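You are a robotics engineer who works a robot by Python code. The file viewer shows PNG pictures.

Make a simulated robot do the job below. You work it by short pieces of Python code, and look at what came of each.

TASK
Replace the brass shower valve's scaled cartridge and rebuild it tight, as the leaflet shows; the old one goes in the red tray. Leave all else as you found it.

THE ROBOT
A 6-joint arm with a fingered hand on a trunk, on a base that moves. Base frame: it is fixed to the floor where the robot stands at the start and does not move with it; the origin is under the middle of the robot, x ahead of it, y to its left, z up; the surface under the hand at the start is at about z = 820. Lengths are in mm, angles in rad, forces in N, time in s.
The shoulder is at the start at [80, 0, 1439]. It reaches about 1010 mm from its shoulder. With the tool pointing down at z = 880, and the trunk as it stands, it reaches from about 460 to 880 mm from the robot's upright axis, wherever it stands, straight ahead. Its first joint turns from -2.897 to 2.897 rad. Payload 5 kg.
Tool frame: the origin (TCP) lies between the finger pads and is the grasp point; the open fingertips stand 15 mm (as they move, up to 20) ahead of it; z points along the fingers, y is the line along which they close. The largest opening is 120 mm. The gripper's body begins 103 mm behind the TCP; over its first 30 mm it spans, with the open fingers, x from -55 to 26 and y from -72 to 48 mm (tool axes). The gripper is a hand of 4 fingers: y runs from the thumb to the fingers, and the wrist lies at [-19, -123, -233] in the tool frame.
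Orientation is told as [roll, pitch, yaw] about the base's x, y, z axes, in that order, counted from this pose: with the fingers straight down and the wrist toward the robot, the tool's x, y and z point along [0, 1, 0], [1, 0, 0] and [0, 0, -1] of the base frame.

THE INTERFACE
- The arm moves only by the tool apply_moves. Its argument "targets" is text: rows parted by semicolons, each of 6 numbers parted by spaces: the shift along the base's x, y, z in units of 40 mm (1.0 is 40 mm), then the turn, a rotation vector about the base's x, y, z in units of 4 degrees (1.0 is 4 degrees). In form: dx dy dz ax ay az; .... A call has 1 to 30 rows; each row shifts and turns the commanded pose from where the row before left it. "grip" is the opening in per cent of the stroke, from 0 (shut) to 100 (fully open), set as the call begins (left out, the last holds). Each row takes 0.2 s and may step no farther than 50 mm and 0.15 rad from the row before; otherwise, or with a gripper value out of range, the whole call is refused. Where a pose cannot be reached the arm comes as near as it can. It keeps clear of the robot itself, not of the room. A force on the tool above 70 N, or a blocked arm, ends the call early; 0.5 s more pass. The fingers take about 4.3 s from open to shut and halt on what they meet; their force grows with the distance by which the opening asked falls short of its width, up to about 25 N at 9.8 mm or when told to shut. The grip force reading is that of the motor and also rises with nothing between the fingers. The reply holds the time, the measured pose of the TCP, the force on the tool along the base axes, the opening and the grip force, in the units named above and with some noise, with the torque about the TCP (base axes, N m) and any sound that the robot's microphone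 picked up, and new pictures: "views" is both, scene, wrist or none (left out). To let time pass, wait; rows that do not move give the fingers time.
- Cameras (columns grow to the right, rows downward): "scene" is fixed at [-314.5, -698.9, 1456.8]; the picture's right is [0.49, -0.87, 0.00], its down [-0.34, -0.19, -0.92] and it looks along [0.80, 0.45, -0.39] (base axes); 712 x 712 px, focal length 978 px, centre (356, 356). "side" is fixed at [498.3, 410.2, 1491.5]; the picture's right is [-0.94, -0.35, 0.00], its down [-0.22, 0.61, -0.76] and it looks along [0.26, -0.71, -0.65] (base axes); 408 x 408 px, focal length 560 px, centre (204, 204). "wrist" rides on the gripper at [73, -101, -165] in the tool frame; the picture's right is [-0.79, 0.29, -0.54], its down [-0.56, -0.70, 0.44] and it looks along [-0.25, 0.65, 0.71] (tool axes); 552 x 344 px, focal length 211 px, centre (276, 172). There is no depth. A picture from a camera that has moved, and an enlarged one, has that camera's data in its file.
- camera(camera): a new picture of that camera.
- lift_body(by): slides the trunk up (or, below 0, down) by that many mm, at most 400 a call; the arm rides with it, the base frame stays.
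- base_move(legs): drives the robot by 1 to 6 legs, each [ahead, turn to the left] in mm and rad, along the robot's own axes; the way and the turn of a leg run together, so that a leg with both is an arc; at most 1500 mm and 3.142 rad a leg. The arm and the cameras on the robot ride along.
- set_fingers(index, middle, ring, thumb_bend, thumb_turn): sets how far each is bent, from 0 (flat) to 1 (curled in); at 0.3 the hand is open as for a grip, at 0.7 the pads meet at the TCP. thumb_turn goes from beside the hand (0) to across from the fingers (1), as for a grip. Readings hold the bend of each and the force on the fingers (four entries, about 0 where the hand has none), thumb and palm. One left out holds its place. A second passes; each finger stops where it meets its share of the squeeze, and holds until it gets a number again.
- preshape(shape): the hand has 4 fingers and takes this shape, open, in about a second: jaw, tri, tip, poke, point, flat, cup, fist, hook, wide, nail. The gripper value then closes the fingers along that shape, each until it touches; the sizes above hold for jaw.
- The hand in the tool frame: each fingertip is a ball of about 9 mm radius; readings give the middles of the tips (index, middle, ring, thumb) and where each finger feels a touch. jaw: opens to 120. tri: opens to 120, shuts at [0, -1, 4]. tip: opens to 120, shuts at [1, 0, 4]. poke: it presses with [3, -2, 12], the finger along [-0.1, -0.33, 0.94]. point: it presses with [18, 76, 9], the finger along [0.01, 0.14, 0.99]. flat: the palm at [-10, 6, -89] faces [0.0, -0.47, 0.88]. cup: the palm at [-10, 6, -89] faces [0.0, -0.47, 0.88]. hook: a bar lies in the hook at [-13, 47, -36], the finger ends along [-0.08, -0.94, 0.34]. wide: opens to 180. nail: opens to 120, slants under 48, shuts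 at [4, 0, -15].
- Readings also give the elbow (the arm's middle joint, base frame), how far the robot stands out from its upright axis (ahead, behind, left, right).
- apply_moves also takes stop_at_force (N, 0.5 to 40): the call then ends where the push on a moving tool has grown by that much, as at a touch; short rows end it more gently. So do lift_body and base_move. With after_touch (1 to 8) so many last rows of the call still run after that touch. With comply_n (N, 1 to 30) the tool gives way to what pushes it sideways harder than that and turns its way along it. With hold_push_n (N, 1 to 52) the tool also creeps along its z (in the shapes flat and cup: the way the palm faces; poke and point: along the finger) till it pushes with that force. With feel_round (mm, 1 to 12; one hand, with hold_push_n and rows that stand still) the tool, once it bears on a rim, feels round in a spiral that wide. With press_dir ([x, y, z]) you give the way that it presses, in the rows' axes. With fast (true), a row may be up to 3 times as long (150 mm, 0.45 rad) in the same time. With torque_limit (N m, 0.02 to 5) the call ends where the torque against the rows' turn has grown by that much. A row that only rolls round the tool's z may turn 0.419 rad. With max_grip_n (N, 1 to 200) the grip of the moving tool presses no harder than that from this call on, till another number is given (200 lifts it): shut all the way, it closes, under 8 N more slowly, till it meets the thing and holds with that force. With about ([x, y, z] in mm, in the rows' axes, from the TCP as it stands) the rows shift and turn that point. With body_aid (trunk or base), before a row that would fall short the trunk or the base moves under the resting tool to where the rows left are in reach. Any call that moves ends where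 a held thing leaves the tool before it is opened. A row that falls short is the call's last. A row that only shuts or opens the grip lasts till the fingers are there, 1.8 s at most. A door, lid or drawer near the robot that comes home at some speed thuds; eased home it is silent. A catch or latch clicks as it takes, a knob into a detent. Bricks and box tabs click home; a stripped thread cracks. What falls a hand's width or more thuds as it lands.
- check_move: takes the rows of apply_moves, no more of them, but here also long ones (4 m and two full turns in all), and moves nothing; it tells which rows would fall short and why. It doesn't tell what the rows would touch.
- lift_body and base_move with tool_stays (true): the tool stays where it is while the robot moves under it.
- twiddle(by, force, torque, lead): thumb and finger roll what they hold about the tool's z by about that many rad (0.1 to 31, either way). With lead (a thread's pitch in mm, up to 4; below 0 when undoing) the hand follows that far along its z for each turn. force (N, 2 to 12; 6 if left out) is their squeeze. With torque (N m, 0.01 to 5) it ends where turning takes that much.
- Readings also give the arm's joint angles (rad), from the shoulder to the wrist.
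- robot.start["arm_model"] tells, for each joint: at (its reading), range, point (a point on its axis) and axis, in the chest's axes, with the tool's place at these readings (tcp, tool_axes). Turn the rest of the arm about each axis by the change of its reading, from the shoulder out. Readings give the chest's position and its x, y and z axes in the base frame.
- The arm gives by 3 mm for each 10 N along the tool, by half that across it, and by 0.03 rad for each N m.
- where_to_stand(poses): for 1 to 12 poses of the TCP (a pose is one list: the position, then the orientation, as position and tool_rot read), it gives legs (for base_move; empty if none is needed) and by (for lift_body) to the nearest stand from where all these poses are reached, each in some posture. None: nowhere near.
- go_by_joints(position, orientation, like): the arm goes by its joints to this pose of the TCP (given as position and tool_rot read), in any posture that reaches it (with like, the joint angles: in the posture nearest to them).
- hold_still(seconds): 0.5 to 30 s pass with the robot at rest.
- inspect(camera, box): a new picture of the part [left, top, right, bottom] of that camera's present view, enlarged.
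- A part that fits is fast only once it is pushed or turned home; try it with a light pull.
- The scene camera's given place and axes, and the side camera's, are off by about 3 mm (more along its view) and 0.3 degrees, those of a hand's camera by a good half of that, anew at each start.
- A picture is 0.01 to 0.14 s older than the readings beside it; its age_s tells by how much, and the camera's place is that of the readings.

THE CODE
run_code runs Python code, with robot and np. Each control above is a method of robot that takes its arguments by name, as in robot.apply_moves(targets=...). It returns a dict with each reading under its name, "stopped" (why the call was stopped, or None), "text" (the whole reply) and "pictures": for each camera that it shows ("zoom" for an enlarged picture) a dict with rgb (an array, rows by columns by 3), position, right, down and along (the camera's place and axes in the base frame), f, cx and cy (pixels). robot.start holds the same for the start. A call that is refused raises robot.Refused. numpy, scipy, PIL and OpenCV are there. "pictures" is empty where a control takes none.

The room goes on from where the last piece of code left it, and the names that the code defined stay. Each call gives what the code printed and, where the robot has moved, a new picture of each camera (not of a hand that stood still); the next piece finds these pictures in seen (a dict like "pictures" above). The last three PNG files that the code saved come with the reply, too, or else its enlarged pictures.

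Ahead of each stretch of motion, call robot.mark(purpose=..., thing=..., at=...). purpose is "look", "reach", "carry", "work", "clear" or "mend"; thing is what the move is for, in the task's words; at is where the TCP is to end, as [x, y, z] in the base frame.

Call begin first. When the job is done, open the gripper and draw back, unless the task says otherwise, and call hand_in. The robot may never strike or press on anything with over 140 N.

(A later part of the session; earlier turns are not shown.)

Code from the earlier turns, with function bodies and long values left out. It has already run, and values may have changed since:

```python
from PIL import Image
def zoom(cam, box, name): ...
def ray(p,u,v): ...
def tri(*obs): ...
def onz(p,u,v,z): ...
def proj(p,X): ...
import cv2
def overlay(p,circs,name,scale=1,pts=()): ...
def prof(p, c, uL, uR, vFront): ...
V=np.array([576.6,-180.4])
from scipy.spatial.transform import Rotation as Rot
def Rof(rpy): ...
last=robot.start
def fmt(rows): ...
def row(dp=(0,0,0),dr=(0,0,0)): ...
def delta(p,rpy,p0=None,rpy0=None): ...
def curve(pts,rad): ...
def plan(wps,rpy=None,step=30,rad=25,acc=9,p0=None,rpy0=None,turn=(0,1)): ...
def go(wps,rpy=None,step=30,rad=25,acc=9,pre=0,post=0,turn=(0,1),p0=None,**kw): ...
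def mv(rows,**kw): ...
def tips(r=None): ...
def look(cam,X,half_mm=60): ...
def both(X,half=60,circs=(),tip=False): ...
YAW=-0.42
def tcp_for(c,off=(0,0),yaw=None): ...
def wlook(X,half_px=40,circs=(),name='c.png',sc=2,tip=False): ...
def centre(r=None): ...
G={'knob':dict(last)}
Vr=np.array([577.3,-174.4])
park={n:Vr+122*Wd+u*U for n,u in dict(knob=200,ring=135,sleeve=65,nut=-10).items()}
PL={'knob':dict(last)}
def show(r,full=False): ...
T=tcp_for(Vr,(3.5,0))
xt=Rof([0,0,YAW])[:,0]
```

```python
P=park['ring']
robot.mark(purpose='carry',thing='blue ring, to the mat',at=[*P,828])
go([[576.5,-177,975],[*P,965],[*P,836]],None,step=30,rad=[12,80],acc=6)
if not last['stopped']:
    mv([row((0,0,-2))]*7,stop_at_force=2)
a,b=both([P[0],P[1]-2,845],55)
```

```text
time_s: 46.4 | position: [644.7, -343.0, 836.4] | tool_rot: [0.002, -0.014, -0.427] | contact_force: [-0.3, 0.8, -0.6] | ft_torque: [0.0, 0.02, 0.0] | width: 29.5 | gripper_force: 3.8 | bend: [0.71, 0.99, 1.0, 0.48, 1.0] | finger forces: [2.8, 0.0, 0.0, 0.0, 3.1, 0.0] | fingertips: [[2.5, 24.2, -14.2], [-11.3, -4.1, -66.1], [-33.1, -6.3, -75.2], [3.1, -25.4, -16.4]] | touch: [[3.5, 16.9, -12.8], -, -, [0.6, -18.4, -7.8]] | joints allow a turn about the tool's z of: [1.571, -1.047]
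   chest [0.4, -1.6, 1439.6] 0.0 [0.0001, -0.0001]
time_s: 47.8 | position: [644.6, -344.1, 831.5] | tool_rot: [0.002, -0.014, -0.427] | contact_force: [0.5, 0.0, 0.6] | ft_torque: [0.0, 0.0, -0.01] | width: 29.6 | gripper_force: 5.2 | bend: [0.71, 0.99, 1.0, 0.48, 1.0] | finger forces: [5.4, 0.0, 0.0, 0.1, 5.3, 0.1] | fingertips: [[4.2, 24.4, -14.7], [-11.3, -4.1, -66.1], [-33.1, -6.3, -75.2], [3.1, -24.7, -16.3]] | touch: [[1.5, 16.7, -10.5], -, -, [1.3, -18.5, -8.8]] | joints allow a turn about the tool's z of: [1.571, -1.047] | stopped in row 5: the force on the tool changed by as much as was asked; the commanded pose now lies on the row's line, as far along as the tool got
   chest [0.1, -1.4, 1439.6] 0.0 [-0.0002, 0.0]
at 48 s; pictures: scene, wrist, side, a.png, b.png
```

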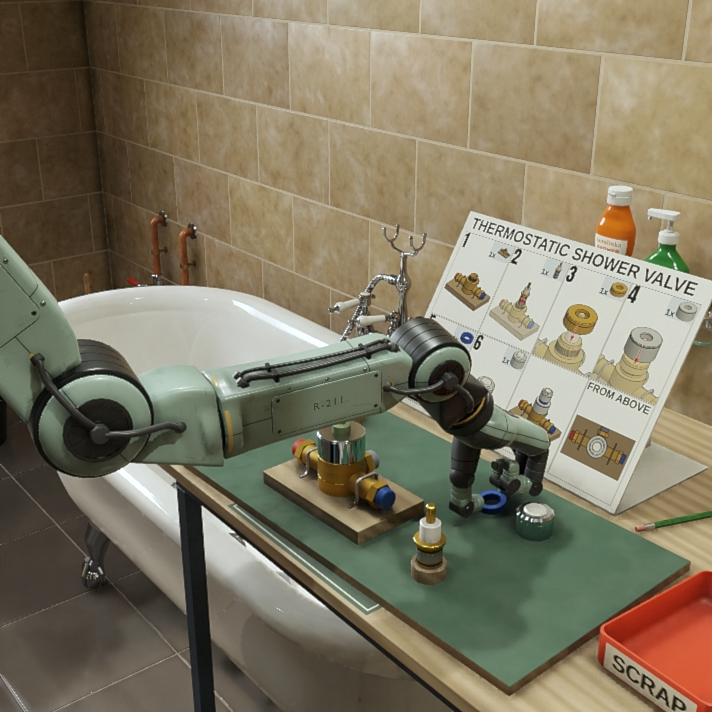

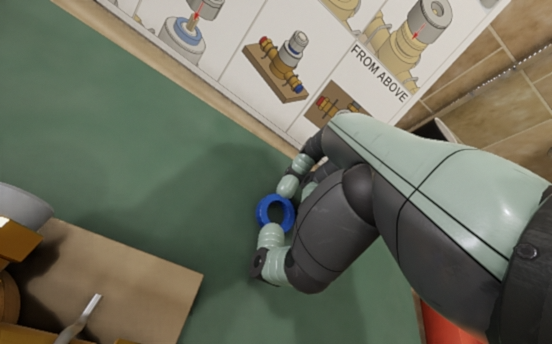

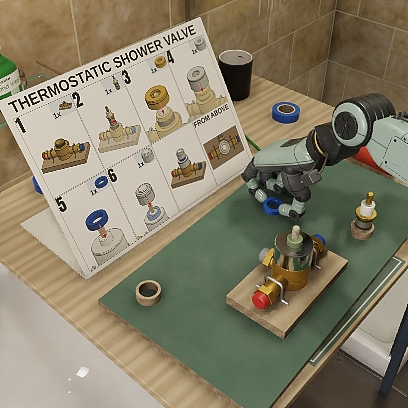

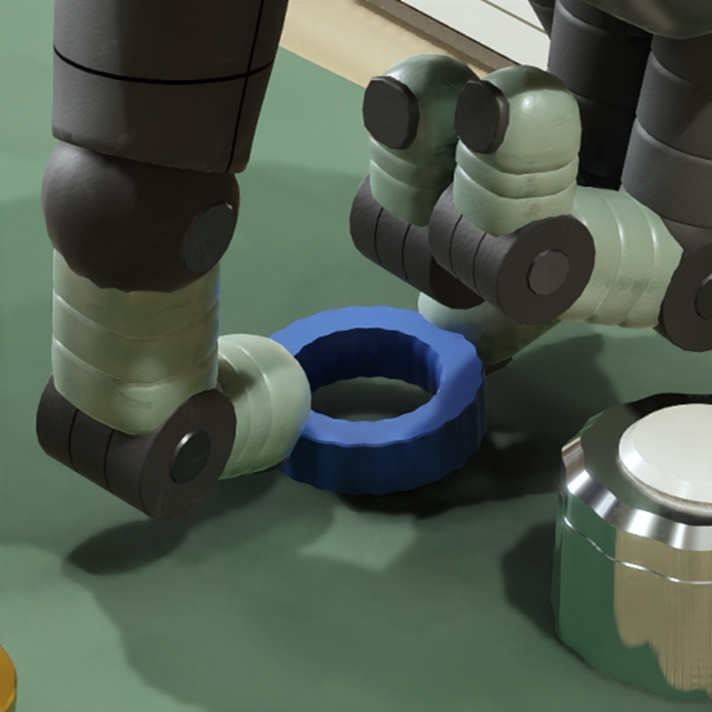

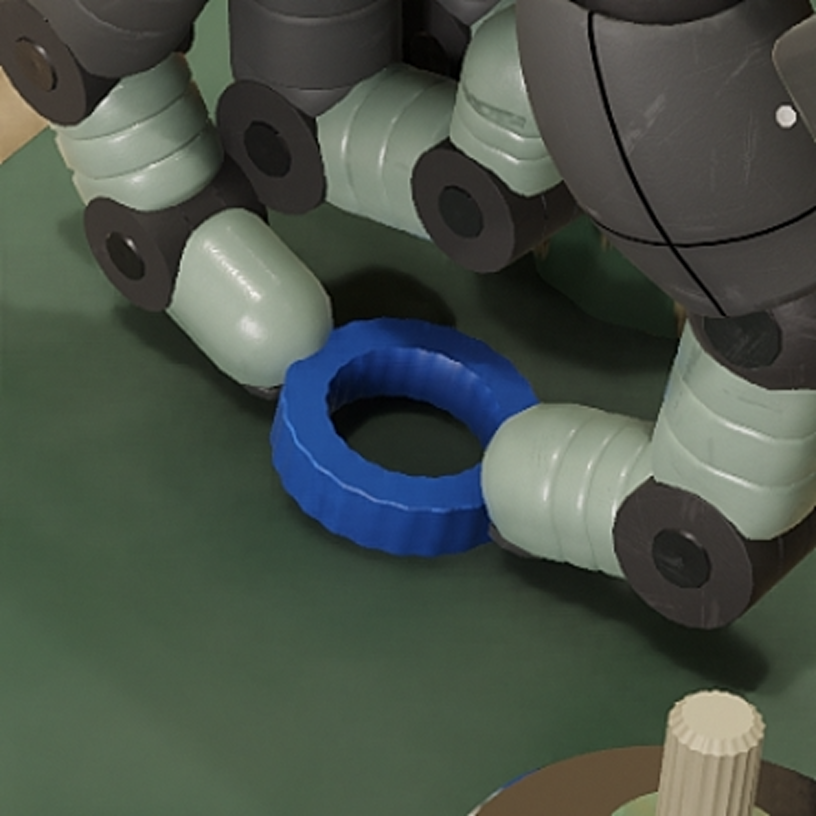

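```python
PL['ring']=dict(last)
robot.mark(purpose='clear',thing='blue ring',at=[*P,860])
mv([row((0,0,-0.5)),row(),row()],grip=36)
T=tcp_for(Vr,(0.3,0))
robot.mark(purpose='reach',thing='chrome sleeve of the valve',at=[*T,916])
go([[*P,975],[*T,985]],[0,0,YAW],step=42,rad=[85],acc=11,turn=(0.15,0.9))
show(robot.preshape(shape='tri'))
R1=look('scene',[*P,836],35);R2=look('side',[*P,836],35)
go([[*T,916]],[0,0,YAW],step=14,acc=5,grip=60)
a,b=both([*V,925],55)
Image.fromarray(np.hstack([R1['rgb'],cv2.resize(R2['rgb'],(712,712))])).save('c.png')
```

```text
time_s: 49.4 | position: [645.5, -344.7, 831.5] | tool_rot: [0.002, -0.014, -0.427] | contact_force: [-0.1, 0.5, 0.7] | mean force: [0.0, 0.09, 0.08] | ft_torque: [0.01, -0.02, 0.02] | width: 42.0 | gripper_force: 0.1 | bend: [0.66, 0.93, 0.95, 0.47, 1.0] | finger forces: [0.1, 0.0, 0.1, 0.0, 0.0, 0.0] | fingertips: [[2.4, 29.9, -14.2], [-11.6, -5.0, -55.6], [-32.4, -8.7, -65.8], [2.8, -32.2, -15.6]] | joints allow a turn about the tool's z of: [1.571, -1.047]
   chest [0.4, -1.6, 1439.6] 0.0 [0.0001, -0.0001]
time_s: 52.0 | position: [578.2, -173.3, 983.0] | tool_rot: [0.0, -0.01, -0.423] | contact_force: [-0.2, 0.8, -0.4] | ft_torque: [-0.01, 0.02, 0.02] | width: 42.0 | gripper_force: 0.1 | bend: [0.66, 0.93, 0.95, 0.47, 1.0] | finger forces: [0.0, 0.0, 0.0, 0.0, 0.0, 0.0] | fingertips: [[2.4, 29.9, -14.2], [-11.6, -5.0, -55.6], [-32.4, -8.7, -65.8], [2.8, -32.2, -15.6]] | joints allow a turn about the tool's z of: [1.222, -1.396]
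   chest [0.4, -1.3, 1439.6] 0.0 [0.0001, 0.0001]
time_s: 52.9 | position: [578.2, -173.5, 983.0] | tool_rot: [0.0, -0.008, -0.421] | contact_force: [0.4, 0.7, -0.3] | ft_torque: [-0.01, 0.01, -0.02] | width: 112.1 | gripper_force: 0.0 | bend: [0.31, 0.32, 0.95, 0.34, 0.97] | finger forces: [0.0, 0.1, 0.0, 0.0, 0.1, 0.0] | fingertips: [[11.1, 64.7, 4.9], [-10.1, 65.4, 4.9], [-32.4, -8.7, -65.8], [0.9, -69.1, 1.9]]
   chest [0.4, -1.4, 1439.6] 0.0 [0.0, 0.0]
time_s: 55.3 | position: [576.1, -175.0, 915.7] | tool_rot: [0.0, 0.001, -0.422] | contact_force: [-0.6, -0.7, -0.4] | ft_torque: [0.0, 0.01, 0.04] | width: 72.0 | gripper_force: 0.1 | bend: [0.46, 0.46, 0.95, 0.46, 0.99] | finger forces: [0.0, 0.0, 0.1, 0.0, 0.0, 0.0] | fingertips: [[10.9, 45.4, 4.5], [-11.4, 45.1, 4.5], [-32.4, -7.9, -65.1], [0.2, -45.9, 3.1]] | joints allow a turn about the tool's z of: [1.571, -1.745]
   chest [0.3, -1.5, 1439.6] 0.0 [0.0, 0.0]
at 55 s; pictures: scene, wrist, side, a.png, b.png, c.png
```

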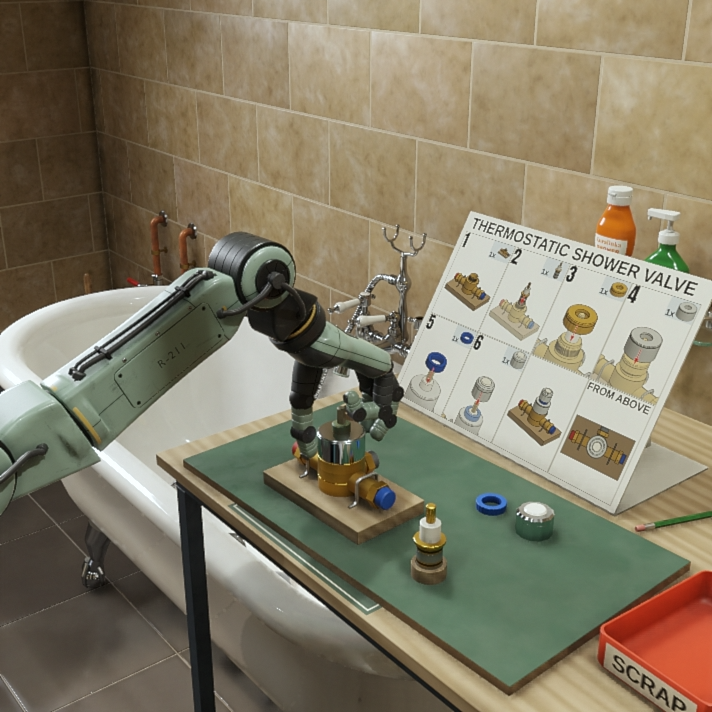

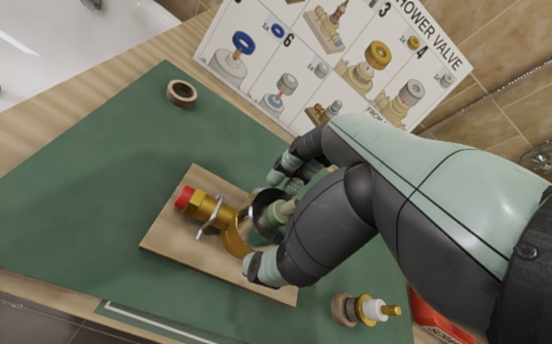

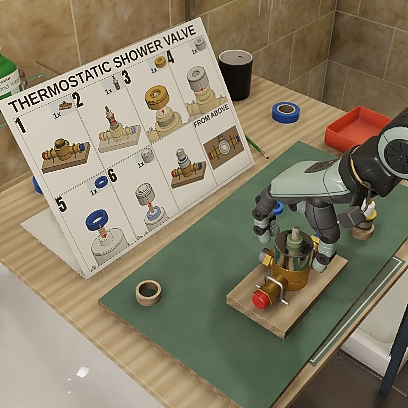

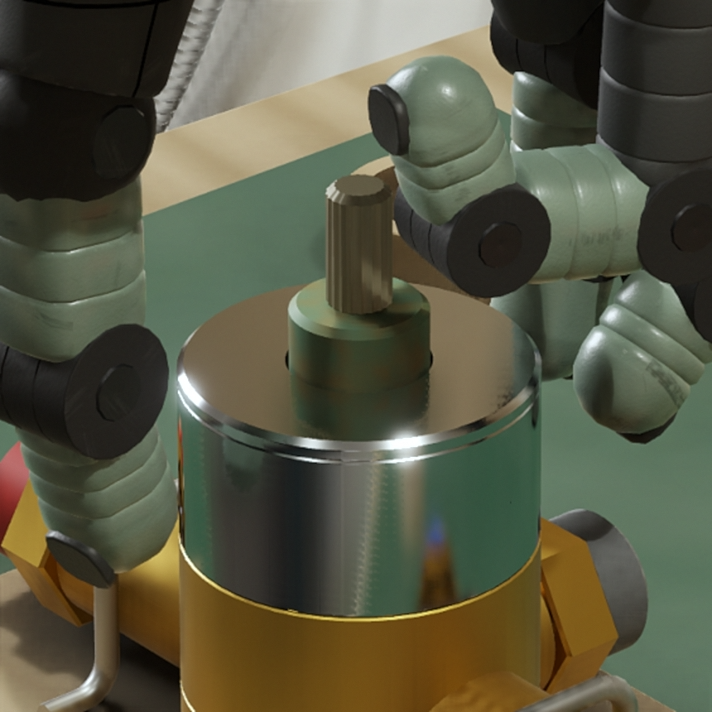

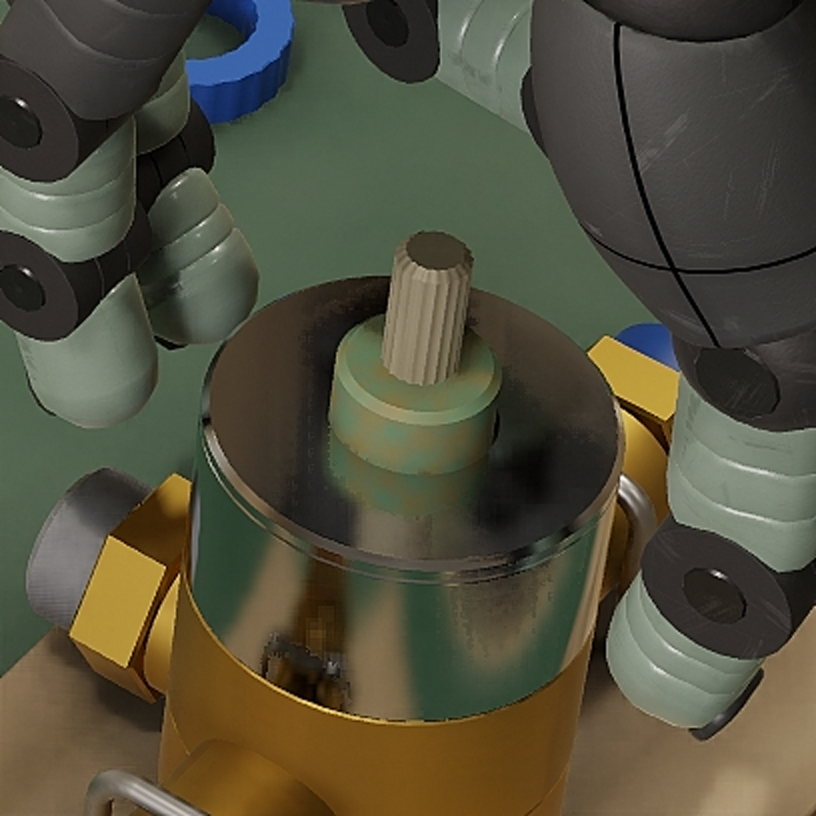

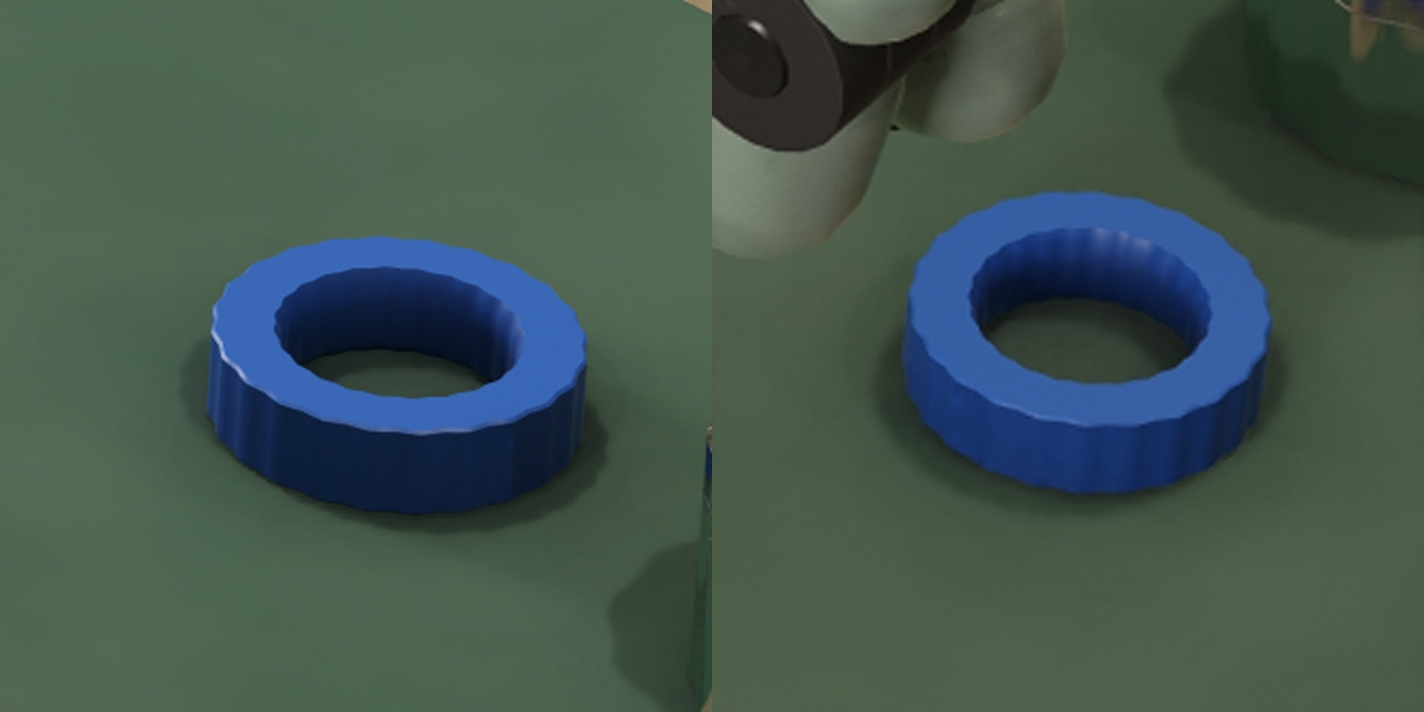

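```python
A_sleeve,B_sleeve=a,b
print('ring parked (camera)',tri((R1,399,332),(R2,(1089-712)*408/712,305*408/712)))
mv([row((0.6,0.2,0))]+[row()]*6,grip=0,max_grip_n=16)
print(centre());G['sleeve']=dict(last)
robot.mark(purpose='work',thing='chrome sleeve: pull it off',at=[*Vr,986])
mv([row((0,0,3))]*4+[row((0,0,5))]*4,stop_at_force=18)
a,b=both([*V,935],58)
```

```text
ring parked (camera) (array([ 645.32, -347.69,  839.97]), [0.23, 0.23])
time_s: 58.3 | position: [576.5, -174.4, 915.3] | tool_rot: [0.0, 0.001, -0.422] | contact_force: [0.9, 0.6, -0.6] | mean force: [0.28, 0.06, -0.08] | ft_torque: [0.03, 0.0, -0.06] | width: 48.4 | gripper_force: 15.5 | bend: [0.54, 0.54, 1.0, 0.54, 1.0] | finger forces: [8.0, 7.7, 0.1, 0.0, 15.2, 0.1] | fingertips: [[10.3, 32.4, 5.2], [-11.1, 34.5, 3.5], [-32.9, -4.5, -77.5], [0.3, -35.3, 3.0]] | touch: [[9.1, 26.7, 5.5], [-10.0, 26.9, 2.9], -, [0.2, -28.7, 2.7]] | joints allow a turn about the tool's z of: [1.396, -1.745]
   chest [0.7, -1.6, 1439.6] 0.0 [0.0003, -0.0001]
(array([-0.73, -0.14,  3.7 ]), np.float64(28.579826679051212), array([ 576.07, -175.01,  911.6 ]))
time_s: 60.9 | position: [576.6, -175.1, 949.1] | tool_rot: [0.0, 0.001, -0.422] | contact_force: [-0.1, 0.8, -0.4] | ft_torque: [0.0, 0.03, -0.03] | width: 47.9 | gripper_force: 15.8 | bend: [0.54, 0.54, 1.0, 0.55, 1.0] | finger forces: [7.5, 8.3, 0.0, 0.1, 15.8, 0.0] | fingertips: [[11.9, 32.6, 5.0], [-10.8, 33.0, 3.3], [-32.9, -4.5, -77.5], [0.3, -35.3, 3.0]] | touch: [[9.3, 26.2, 5.0], [-10.8, 26.8, 4.1], -, [0.6, -27.6, 3.3]] | joints allow a turn about the tool's z of: [1.396, -1.571] | heard: pop
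   chest [0.4, -1.5, 1439.6] 0.0 [0.0001, -0.0001]
at 61 s; pictures: scene, wrist, side, a.png, b.png
```

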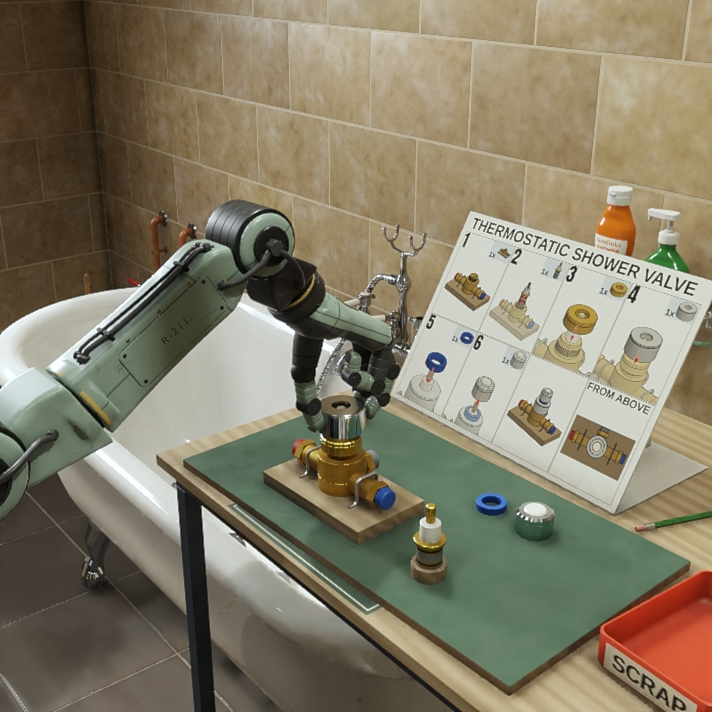

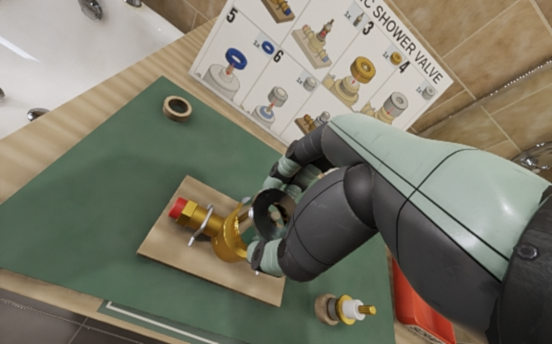

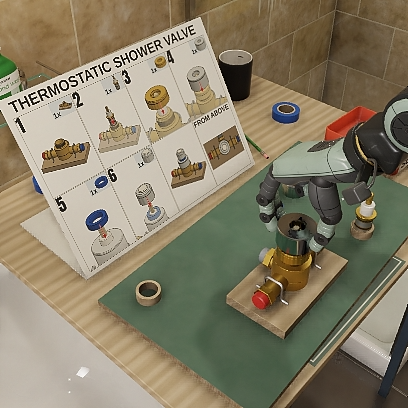

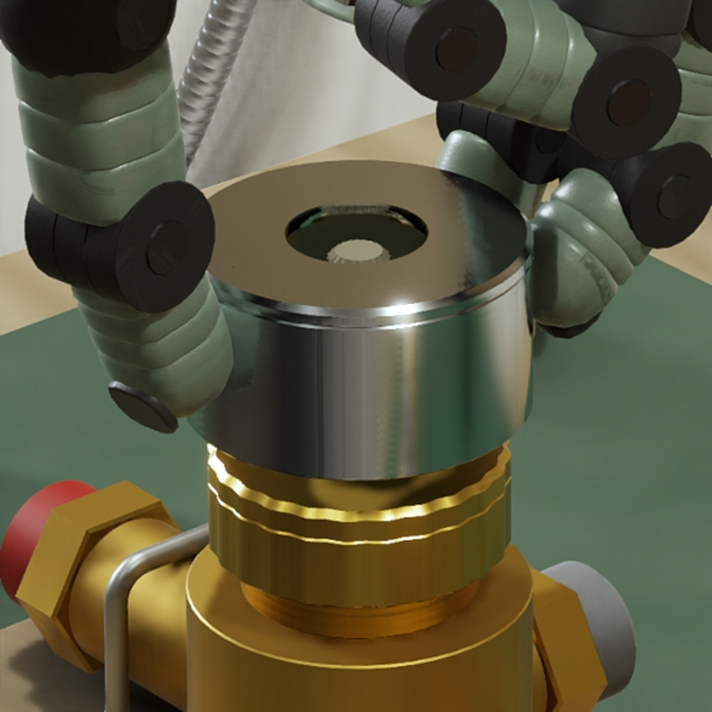

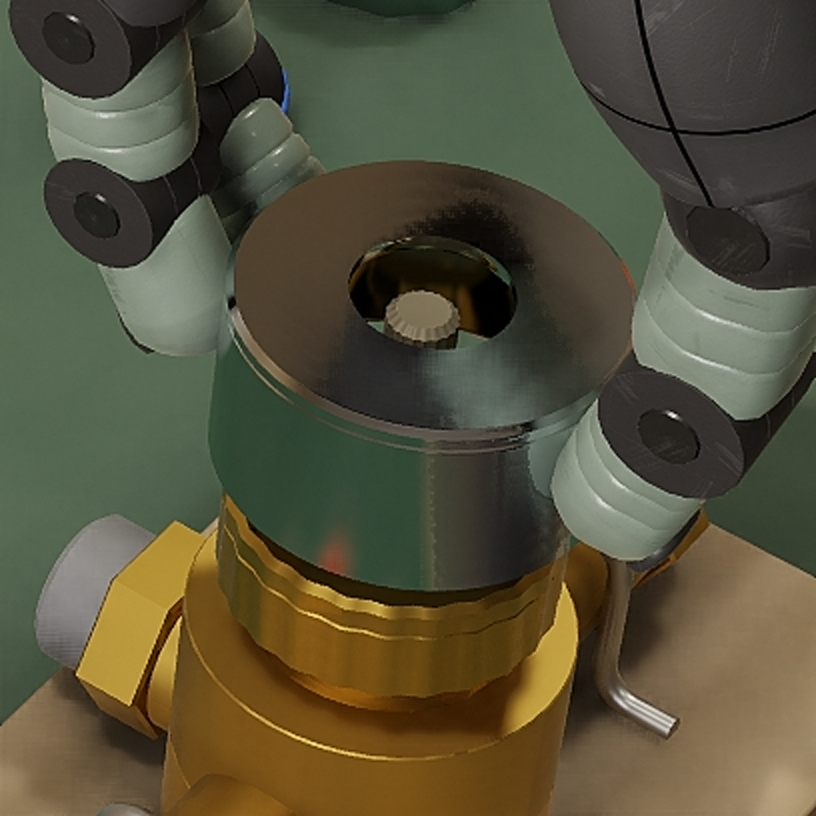

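```python
P=park['sleeve'];Vr=np.array([576.8,-174.6])
robot.mark(purpose='carry',thing='chrome sleeve, to the mat',at=[*P,853])
go([[*Vr,998],[*P,992],[*P,859]],[0,0,YAW],step=40,rad=[16,55],acc=10)
mv([row((0,0,-2))]*7,stop_at_force=2.5)
a,b=both([*V,925],45)
A_nut,B_nut=a,b
c=look('scene',[P[0],P[1]-4,850],55);Image.fromarray(c['rgb']).save('c.png')
```

```text
time_s: 63.6 | position: [669.9, -276.3, 858.2] | tool_rot: [0.001, 0.004, -0.421] | contact_force: [0.1, -0.8, -0.4] | ft_torque: [0.02, -0.05, -0.01] | width: 47.9 | gripper_force: 16.0 | bend: [0.54, 0.54, 1.0, 0.55, 1.0] | finger forces: [7.5, 8.0, 0.1, 0.0, 15.7, 0.0] | fingertips: [[11.9, 32.6, 5.0], [-10.8, 33.0, 3.3], [-32.9, -4.5, -77.5], [0.3, -35.3, 3.0]] | touch: [[9.3, 26.6, 4.7], [-9.6, 27.4, 3.6], -, [0.3, -28.4, 3.1]] | joints allow a turn about the tool's z of: [1.745, -1.396]
   chest [0.6, -1.7, 1439.6] 0.0 [0.0002, -0.0002]
time_s: 64.9 | position: [669.9, -276.4, 854.8] | tool_rot: [0.001, 0.002, -0.421] | contact_force: [-0.2, -0.1, 0.4] | ft_torque: [0.0, -0.01, 0.03] | width: 48.1 | gripper_force: 15.7 | bend: [0.54, 0.54, 1.0, 0.55, 1.0] | finger forces: [7.9, 8.0, 0.1, 0.0, 15.6, 0.1] | fingertips: [[11.9, 32.6, 5.0], [-10.8, 33.0, 3.3], [-32.9, -4.5, -77.5], [0.5, -34.7, 4.1]] | touch: [[8.7, 25.0, 4.6], [-10.3, 27.0, 3.8], -, [0.0, -28.3, 2.8]] | joints allow a turn about the tool's z of: [1.745, -1.222] | stopped in row 4: the force on the tool changed by as much as was asked; the commanded pose now lies on the row's line, as far along as the tool got
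   chest [0.3, -1.5, 1439.6] 0.0 [0.0, 0.0]
at 65 s; pictures: scene, wrist, side, a.png, b.png, c.png
```

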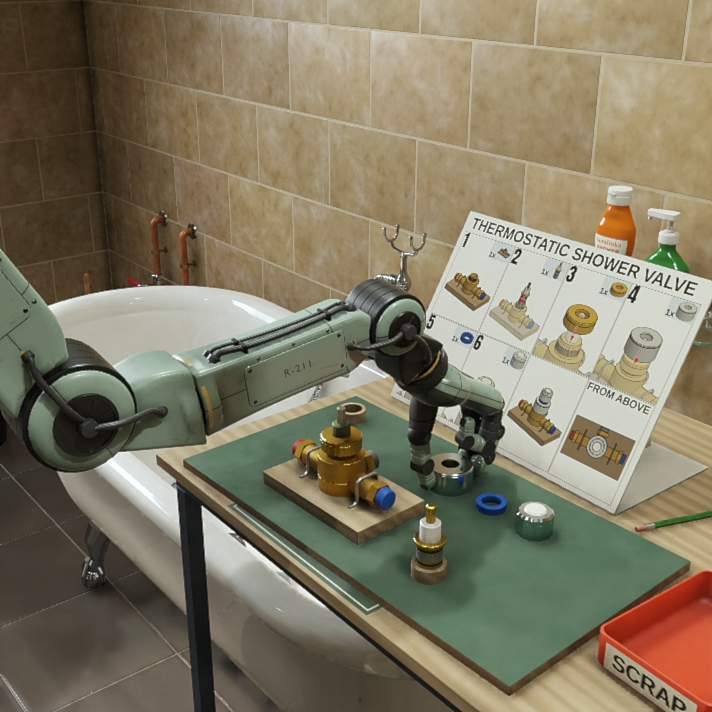

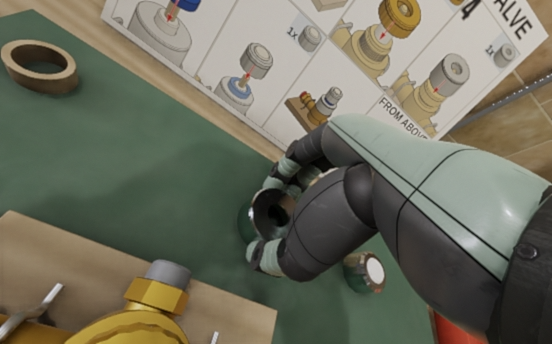

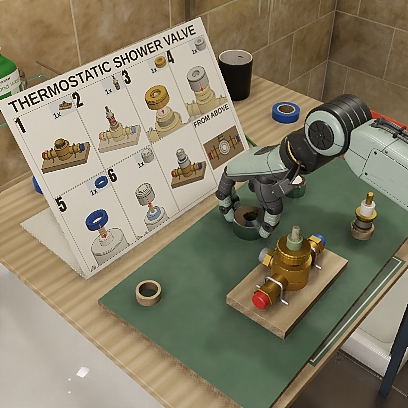

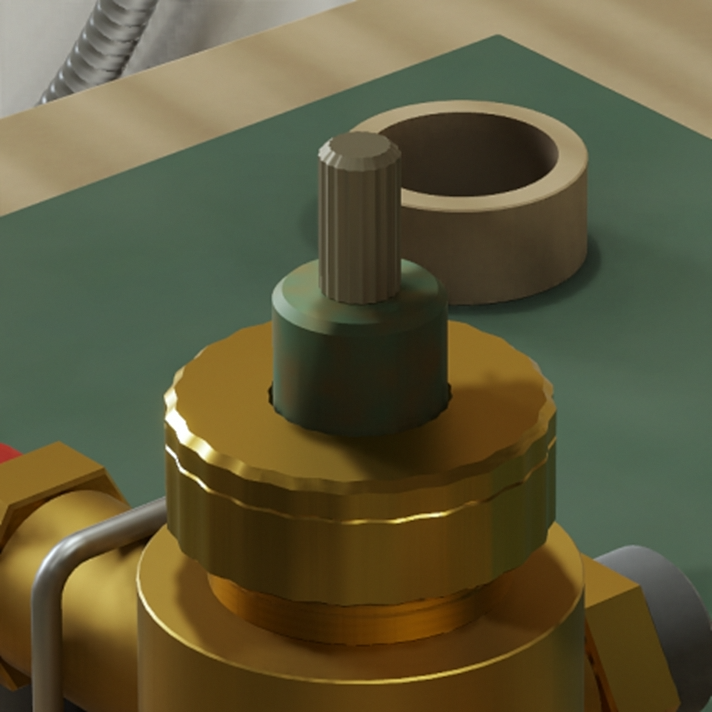

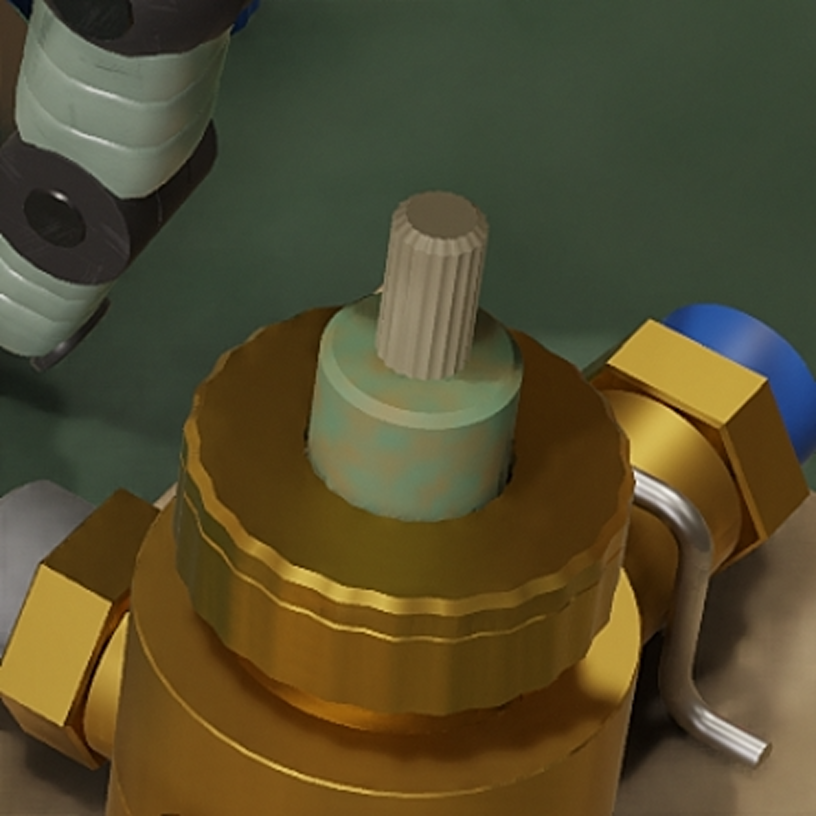

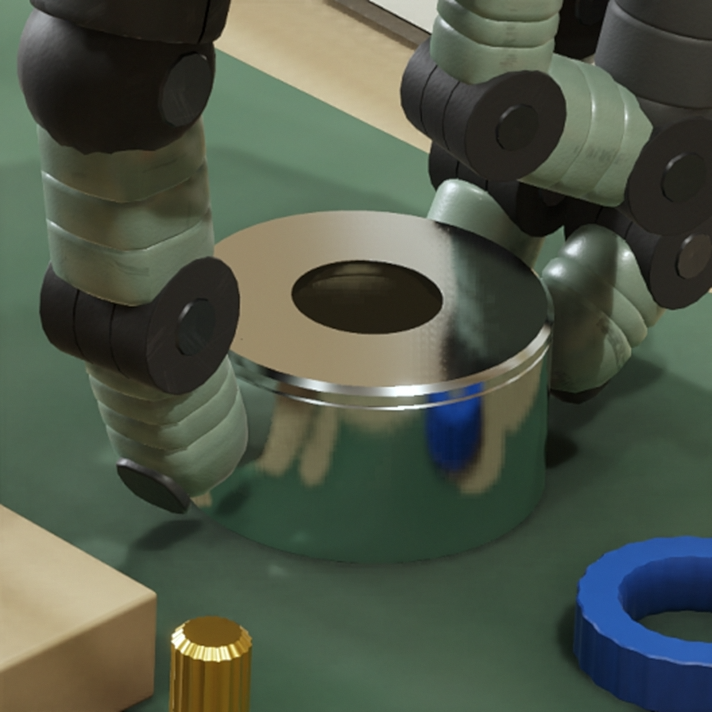

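```python
PL['sleeve']=dict(last)
for n,q in dict(stem=(318,402,171),white=(272,448,335),nuttop=(170,550,481),nutsh=(164,557,493),nutline=(165,556,523),nutbot=(166,556,606),neck=(207,514,645),shoulder=(136,586,684)).items(): print(n,prof(A_nut,V,*q))
print(tri((A_nut,360,145),(B_nut,220,107)))
AM=robot.start['arm_model']
def fk(q,chest=np.array([0,0,1439.])):
    R=np.eye(3);t=np.zeros(3);pts=[]
    for i in range(7):
        p=np.array(AM['point'][i]);ax=np.array(AM['axis'][i]);pts.append(R@p+t+chest)
        if np.linalg.norm(ax)<.5: continue
        Ri=Rot.from_rotvec(ax/np.linalg.norm(ax)*(q[i]-AM['at'][i])).as_matrix()
        t=t+R@(p-Ri@p);R=R@Ri
    return R@np.array(AM['tcp'])+t+chest,R@np.array(AM['tool_axes']).T,pts
from scipy.optimize import least_squares
def ik(p,rpy,q0):
    def f(x):
        q=np.insert(x,2,0);P,R,_=fk(q);return np.r_[P-p,300*Rot.from_matrix(R@Rof(rpy).T).as_rotvec()]
    s=least_squares(f,np.delete(q0,2));q=np.insert(s.x,2,0);return q,s.cost,fk(q)[2]
q0=np.array([0.356,0.112,0,1.963,-0.04,-1.414,0.054])
for sg in (1,-1):
    q=q0
    for dy in np.arange(0,1.9,0.3):
        q,cost,pts=ik(np.r_[Vr,915],[0,0,YAW+sg*dy],q);print(round(YAW+sg*dy,2),q,round(cost,2),pts[3],pts[5])
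```

```text
stem [952.95  10.5 ]
white [933.05  22.15]
nuttop [919.4   48.05]
nutsh [918.16  49.71]
nutline [913.9   49.53]
nutbot [902.21  49.6 ]
neck [893.77  39.15]
shoulder [893.31  57.39]
(array([ 576.74, -180.58,  953.55]), [0.49, 0.49])
-0.42 [ 0.36  0.1   0.    1.91 -0.04 -1.37  0.05] 0.0 [ 153.62  -27.83 1037.79] [ 456.69 -142.22 1148.01]
-0.12 [ 0.45  0.12  0.    1.88  0.2  -1.39 -0.3 ] 0.0 [ 159.91  -38.47 1039.88] [ 452.48 -179.17 1148.01]
0.18 [ 0.52  0.18  0.    1.81  0.4  -1.47 -0.63] 0.0 [ 175.64  -54.42 1045.23] [ 459.38 -215.71 1148.01]
0.48 [ 0.56  0.25  0.    1.71  0.55 -1.59 -0.92] 0.0 [ 197.81  -73.85 1054.52] [ 476.77 -248.58 1148.01]
0.78 [ 0.58  0.34  0.    1.58  0.64 -1.72 -1.19] 0.0 [ 224.08  -93.63 1068.01] [ 503.1  -274.84 1148.  ]
1.08 [ 0.57  0.43  0.    1.44  0.67 -1.85 -1.45] 0.0 [ 252.74 -110.71 1085.36] [ 536.01 -292.15 1148.  ]
1.38 [ 0.55  0.52  0.    1.29  0.66 -1.97 -1.71] 0.0 [ 282.28 -122.82 1105.61] [ 572.57 -298.95 1147.99]
-0.42 [ 0.36  0.1   0.    1.91 -0.04 -1.37  0.05] 0.0 [ 153.62  -27.83 1037.79] [ 456.69 -142.22 1148.01]
-0.72 [ 0.27  0.11  0.    1.9  -0.27 -1.42  0.41] 0.0 [ 159.14  -21.89 1038.47] [ 471.63 -108.16 1148.01]
-1.02 [ 0.19  0.15  0.    1.85 -0.46 -1.53  0.74] 0.0 [ 176.44  -18.59 1042.12] [ 495.97  -80.04 1148.01]
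-1.32 [ 0.13  0.21  0.    1.76 -0.6  -1.68  1.03] 0.0 [ 202.8   -16.6  1049.38] [ 527.53  -60.37 1148.01]
-1.62 [ 0.1   0.3   0.    1.65 -0.67 -1.83  1.3 ] 0.0 [ 234.42  -16.3  1060.79] [ 563.49  -50.91 1148.  ]
-1.92 [ 0.1   0.39  0.    1.51 -0.69 -1.98  1.56] 0.0 [ 267.73  -18.97 1076.31] [ 600.64  -52.49 1148.  ]
-2.22 [ 0.12  0.48  0.    1.36 -0.64 -2.1   1.84] 0.0 [ 299.85  -25.76 1095.27] [ 635.66  -64.99 1147.99]
at 65 s; pictures: none, as the robot has not moved
```

```python
P=park['sleeve'];Y0,Y1=-1.62,1.02
robot.mark(purpose='clear',thing='chrome sleeve',at=[*P,890])
mv([row()],grip=55)
robot.mark(purpose='reach',thing='brass retaining nut',at=[*Vr,915.5])
go([[*P,985],[*Vr,990],[*Vr,915.5]],[0,0,Y0],step=28,rad=[60,22],acc=8,turn=(0.15,0.85))
print(robot.check_move(targets=fmt([row((0,0,0),(0,0,(Y1-Y0)/8))]*8))['text'])
a,b=both([*V,925],55)
SL1=look('scene',[P[0],P[1]-4,850],45);Image.fromarray(SL1['rgb']).save('c.png')
```

```text
time_s: 66.5 | position: [669.9, -276.5, 854.5] | tool_rot: [0.001, 0.002, -0.421] | contact_force: [0.1, 0.7, -0.6] | mean force: [0.23, 0.05, 0.45] | ft_torque: [0.02, 0.0, 0.01] | width: 66.5 | gripper_force: 0.0 | bend: [0.48, 0.48, 0.95, 0.48, 1.0] | finger forces: [0.1, 0.1, 0.0, 0.0, 0.0, 0.0] | fingertips: [[11.0, 42.1, 4.9], [-10.8, 41.7, 5.7], [-32.8, -9.5, -66.2], [0.2, -44.5, 3.9]] | joints allow a turn about the tool's z of: [1.745, -1.222]
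   chest [0.4, -1.5, 1439.6] 0.0 [0.0001, -0.0001]
time_s: 70.1 | position: [577.1, -174.2, 914.8] | tool_rot: [-0.003, -0.002, -1.617] | contact_force: [-1.1, 1.5, 0.2] | ft_torque: [-0.01, 0.01, 0.0] | width: 66.6 | gripper_force: 0.1 | bend: [0.48, 0.48, 0.95, 0.47, 1.0] | finger forces: [0.0, 0.1, 0.1, 0.0, 0.0, 0.1] | fingertips: [[11.0, 42.1, 4.9], [-10.8, 41.7, 5.7], [-32.8, -9.5, -66.2], [0.2, -44.5, 3.9]] | joints allow a turn about the tool's z of: [0.349, -2.967]
   chest [0.4, -1.5, 1439.6] 0.0 [0.0001, -0.0001]
every row is in reach
fingertips at the last pose, as now bent (base frame): [[589.0, -133.0, 910.0], [608.0, -144.0, 910.0], [600.0, -199.0, 981.0], [554.0, -212.0, 911.0]]
at 70 s; pictures: scene, wrist, side, a.png, b.png, c.png
```

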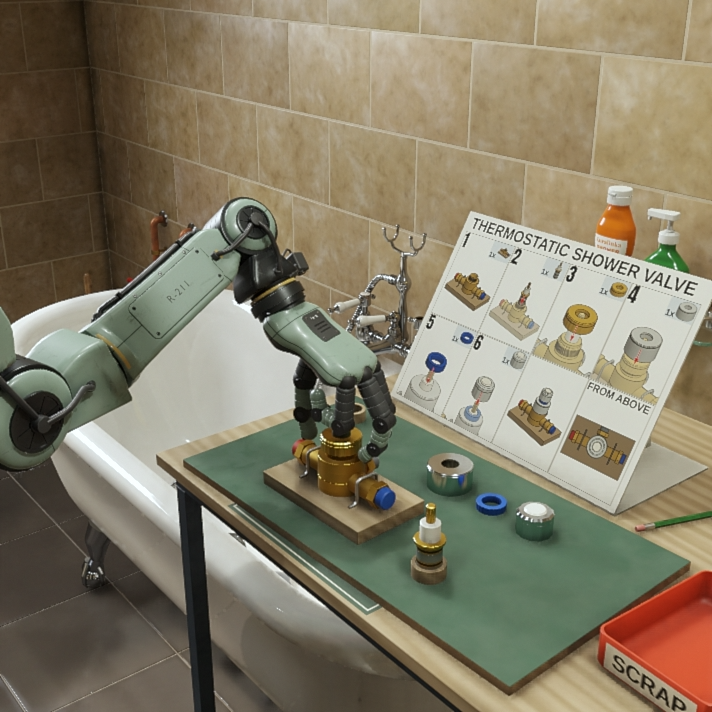

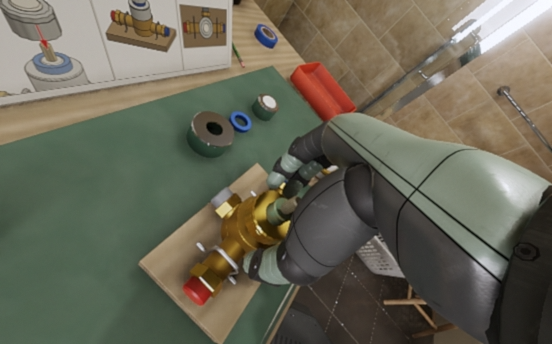

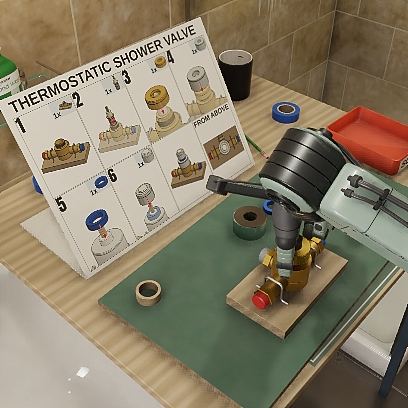

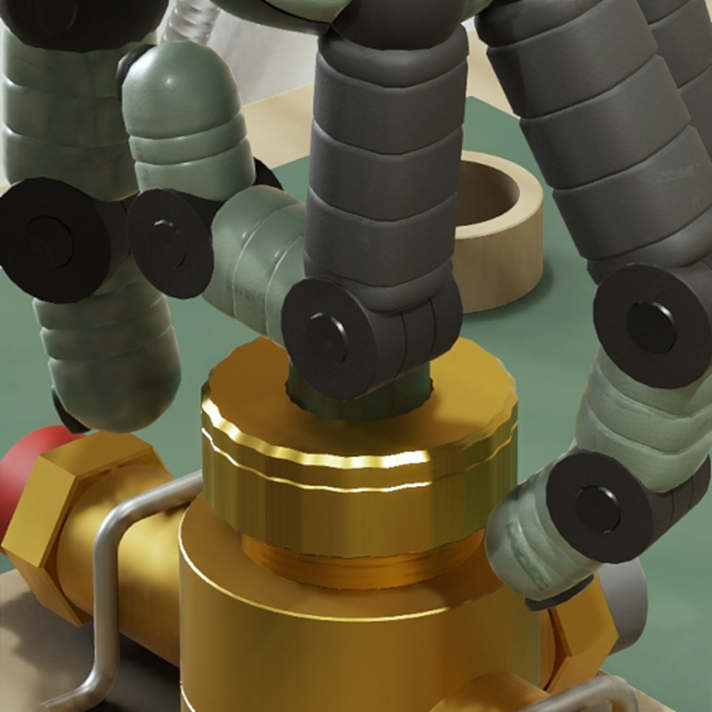

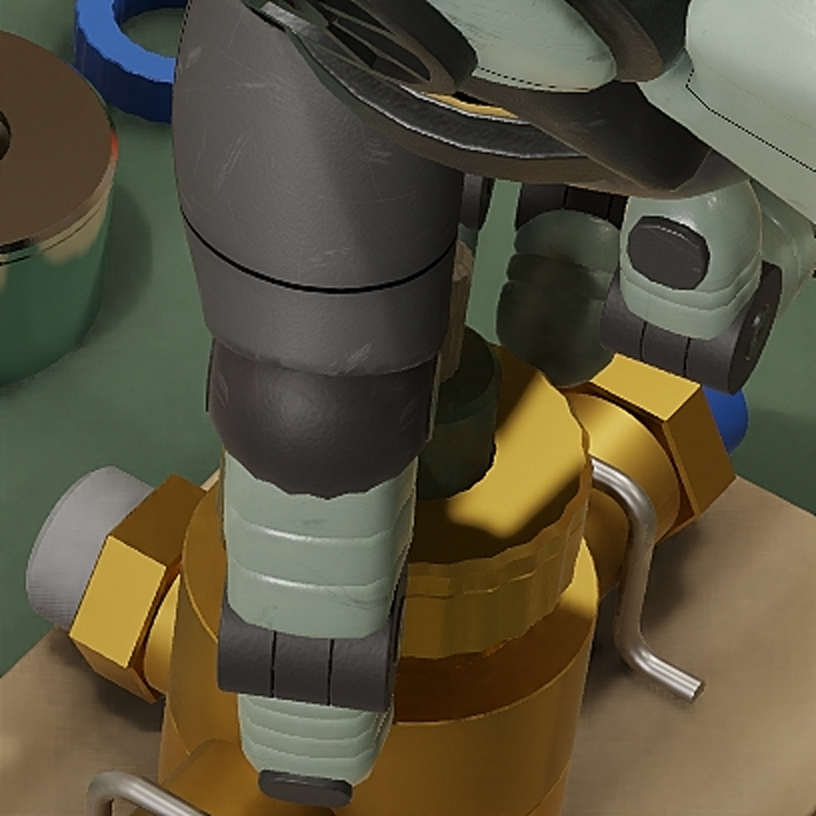

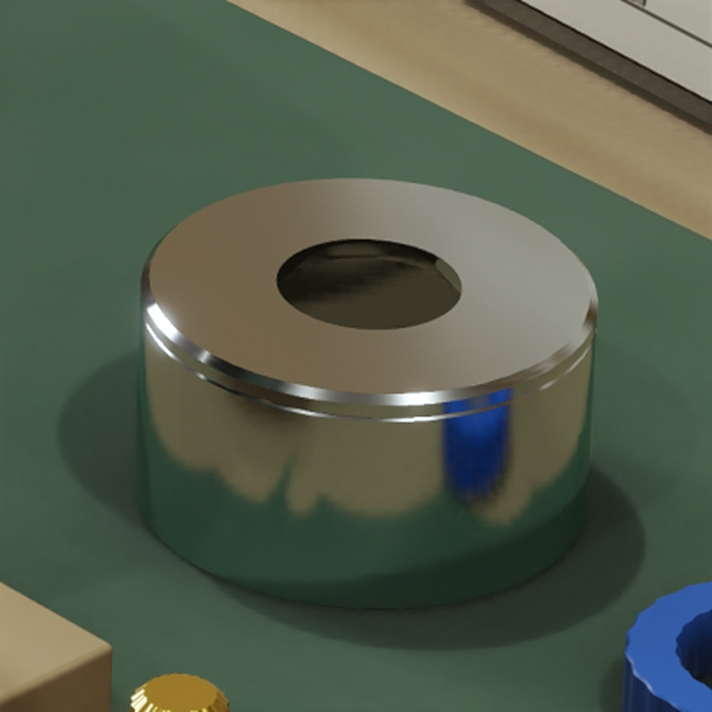

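```python
mv([row()],grip=0,max_grip_n=25)
print(centre());G['nut']=dict(last)
robot.mark(purpose='work',thing='brass retaining nut: unscrew it',at=[*Vr,916])
mv([row((0,0,0),(0,0,0.05))]*3,torque_limit=1.2)
a,b=both([*V,925],55)
```

```text
time_s: 72.0 | position: [575.9, -173.9, 914.6] | tool_rot: [-0.003, -0.004, -1.615] | contact_force: [-0.9, -1.4, 0.1] | mean force: [-0.08, -0.74, 0.16] | ft_torque: [-0.02, 0.0, -0.01] | width: 37.1 | gripper_force: 25.3 | bend: [0.56, 0.57, 0.99, 0.57, 1.0] | finger forces: [12.6, 12.4, 0.0, 0.1, 23.2, 0.0] | fingertips: [[11.7, 28.5, 4.7], [-10.7, 28.3, 4.9], [-33.4, -9.4, -71.7], [0.4, -30.1, 4.3]] | touch: [[9.9, 22.0, 5.3], [-8.7, 23.0, 5.1], -, [1.3, -23.2, 4.1]] | joints allow a turn about the tool's z of: [0.349, -2.967]
   chest [0.3, -1.6, 1439.6] -0.0001 [0.0, -0.0002]
(array([-0.58,  0.58,  4.83]), np.float64(23.8497118056695), array([ 575.28, -174.47,  909.77]))
time_s: 73.1 | position: [574.1, -175.8, 914.2] | tool_rot: [-0.004, -0.002, -1.475] | contact_force: [-4.0, -1.6, 0.6] | ft_torque: [0.06, 0.06, -0.34] | width: 37.5 | gripper_force: 24.7 | bend: [0.56, 0.58, 1.0, 0.57, 0.99] | finger forces: [13.8, 13.7, 0.0, 0.0, 25.2, 0.0] | fingertips: [[10.6, 30.4, 4.6], [-11.8, 27.2, 5.0], [-32.8, -4.5, -78.1], [4.6, -29.0, 4.4]] | touch: [[9.6, 24.1, 4.7], [-9.3, 23.1, 5.6], -, [4.2, -23.7, 3.4]] | joints allow a turn about the tool's z of: [0.524, -2.793]
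   chest [-0.3, -1.7, 1439.6] -0.0001 [-0.0004, -0.0002]
at 73 s; pictures: scene, wrist, side, a.png, b.png
```

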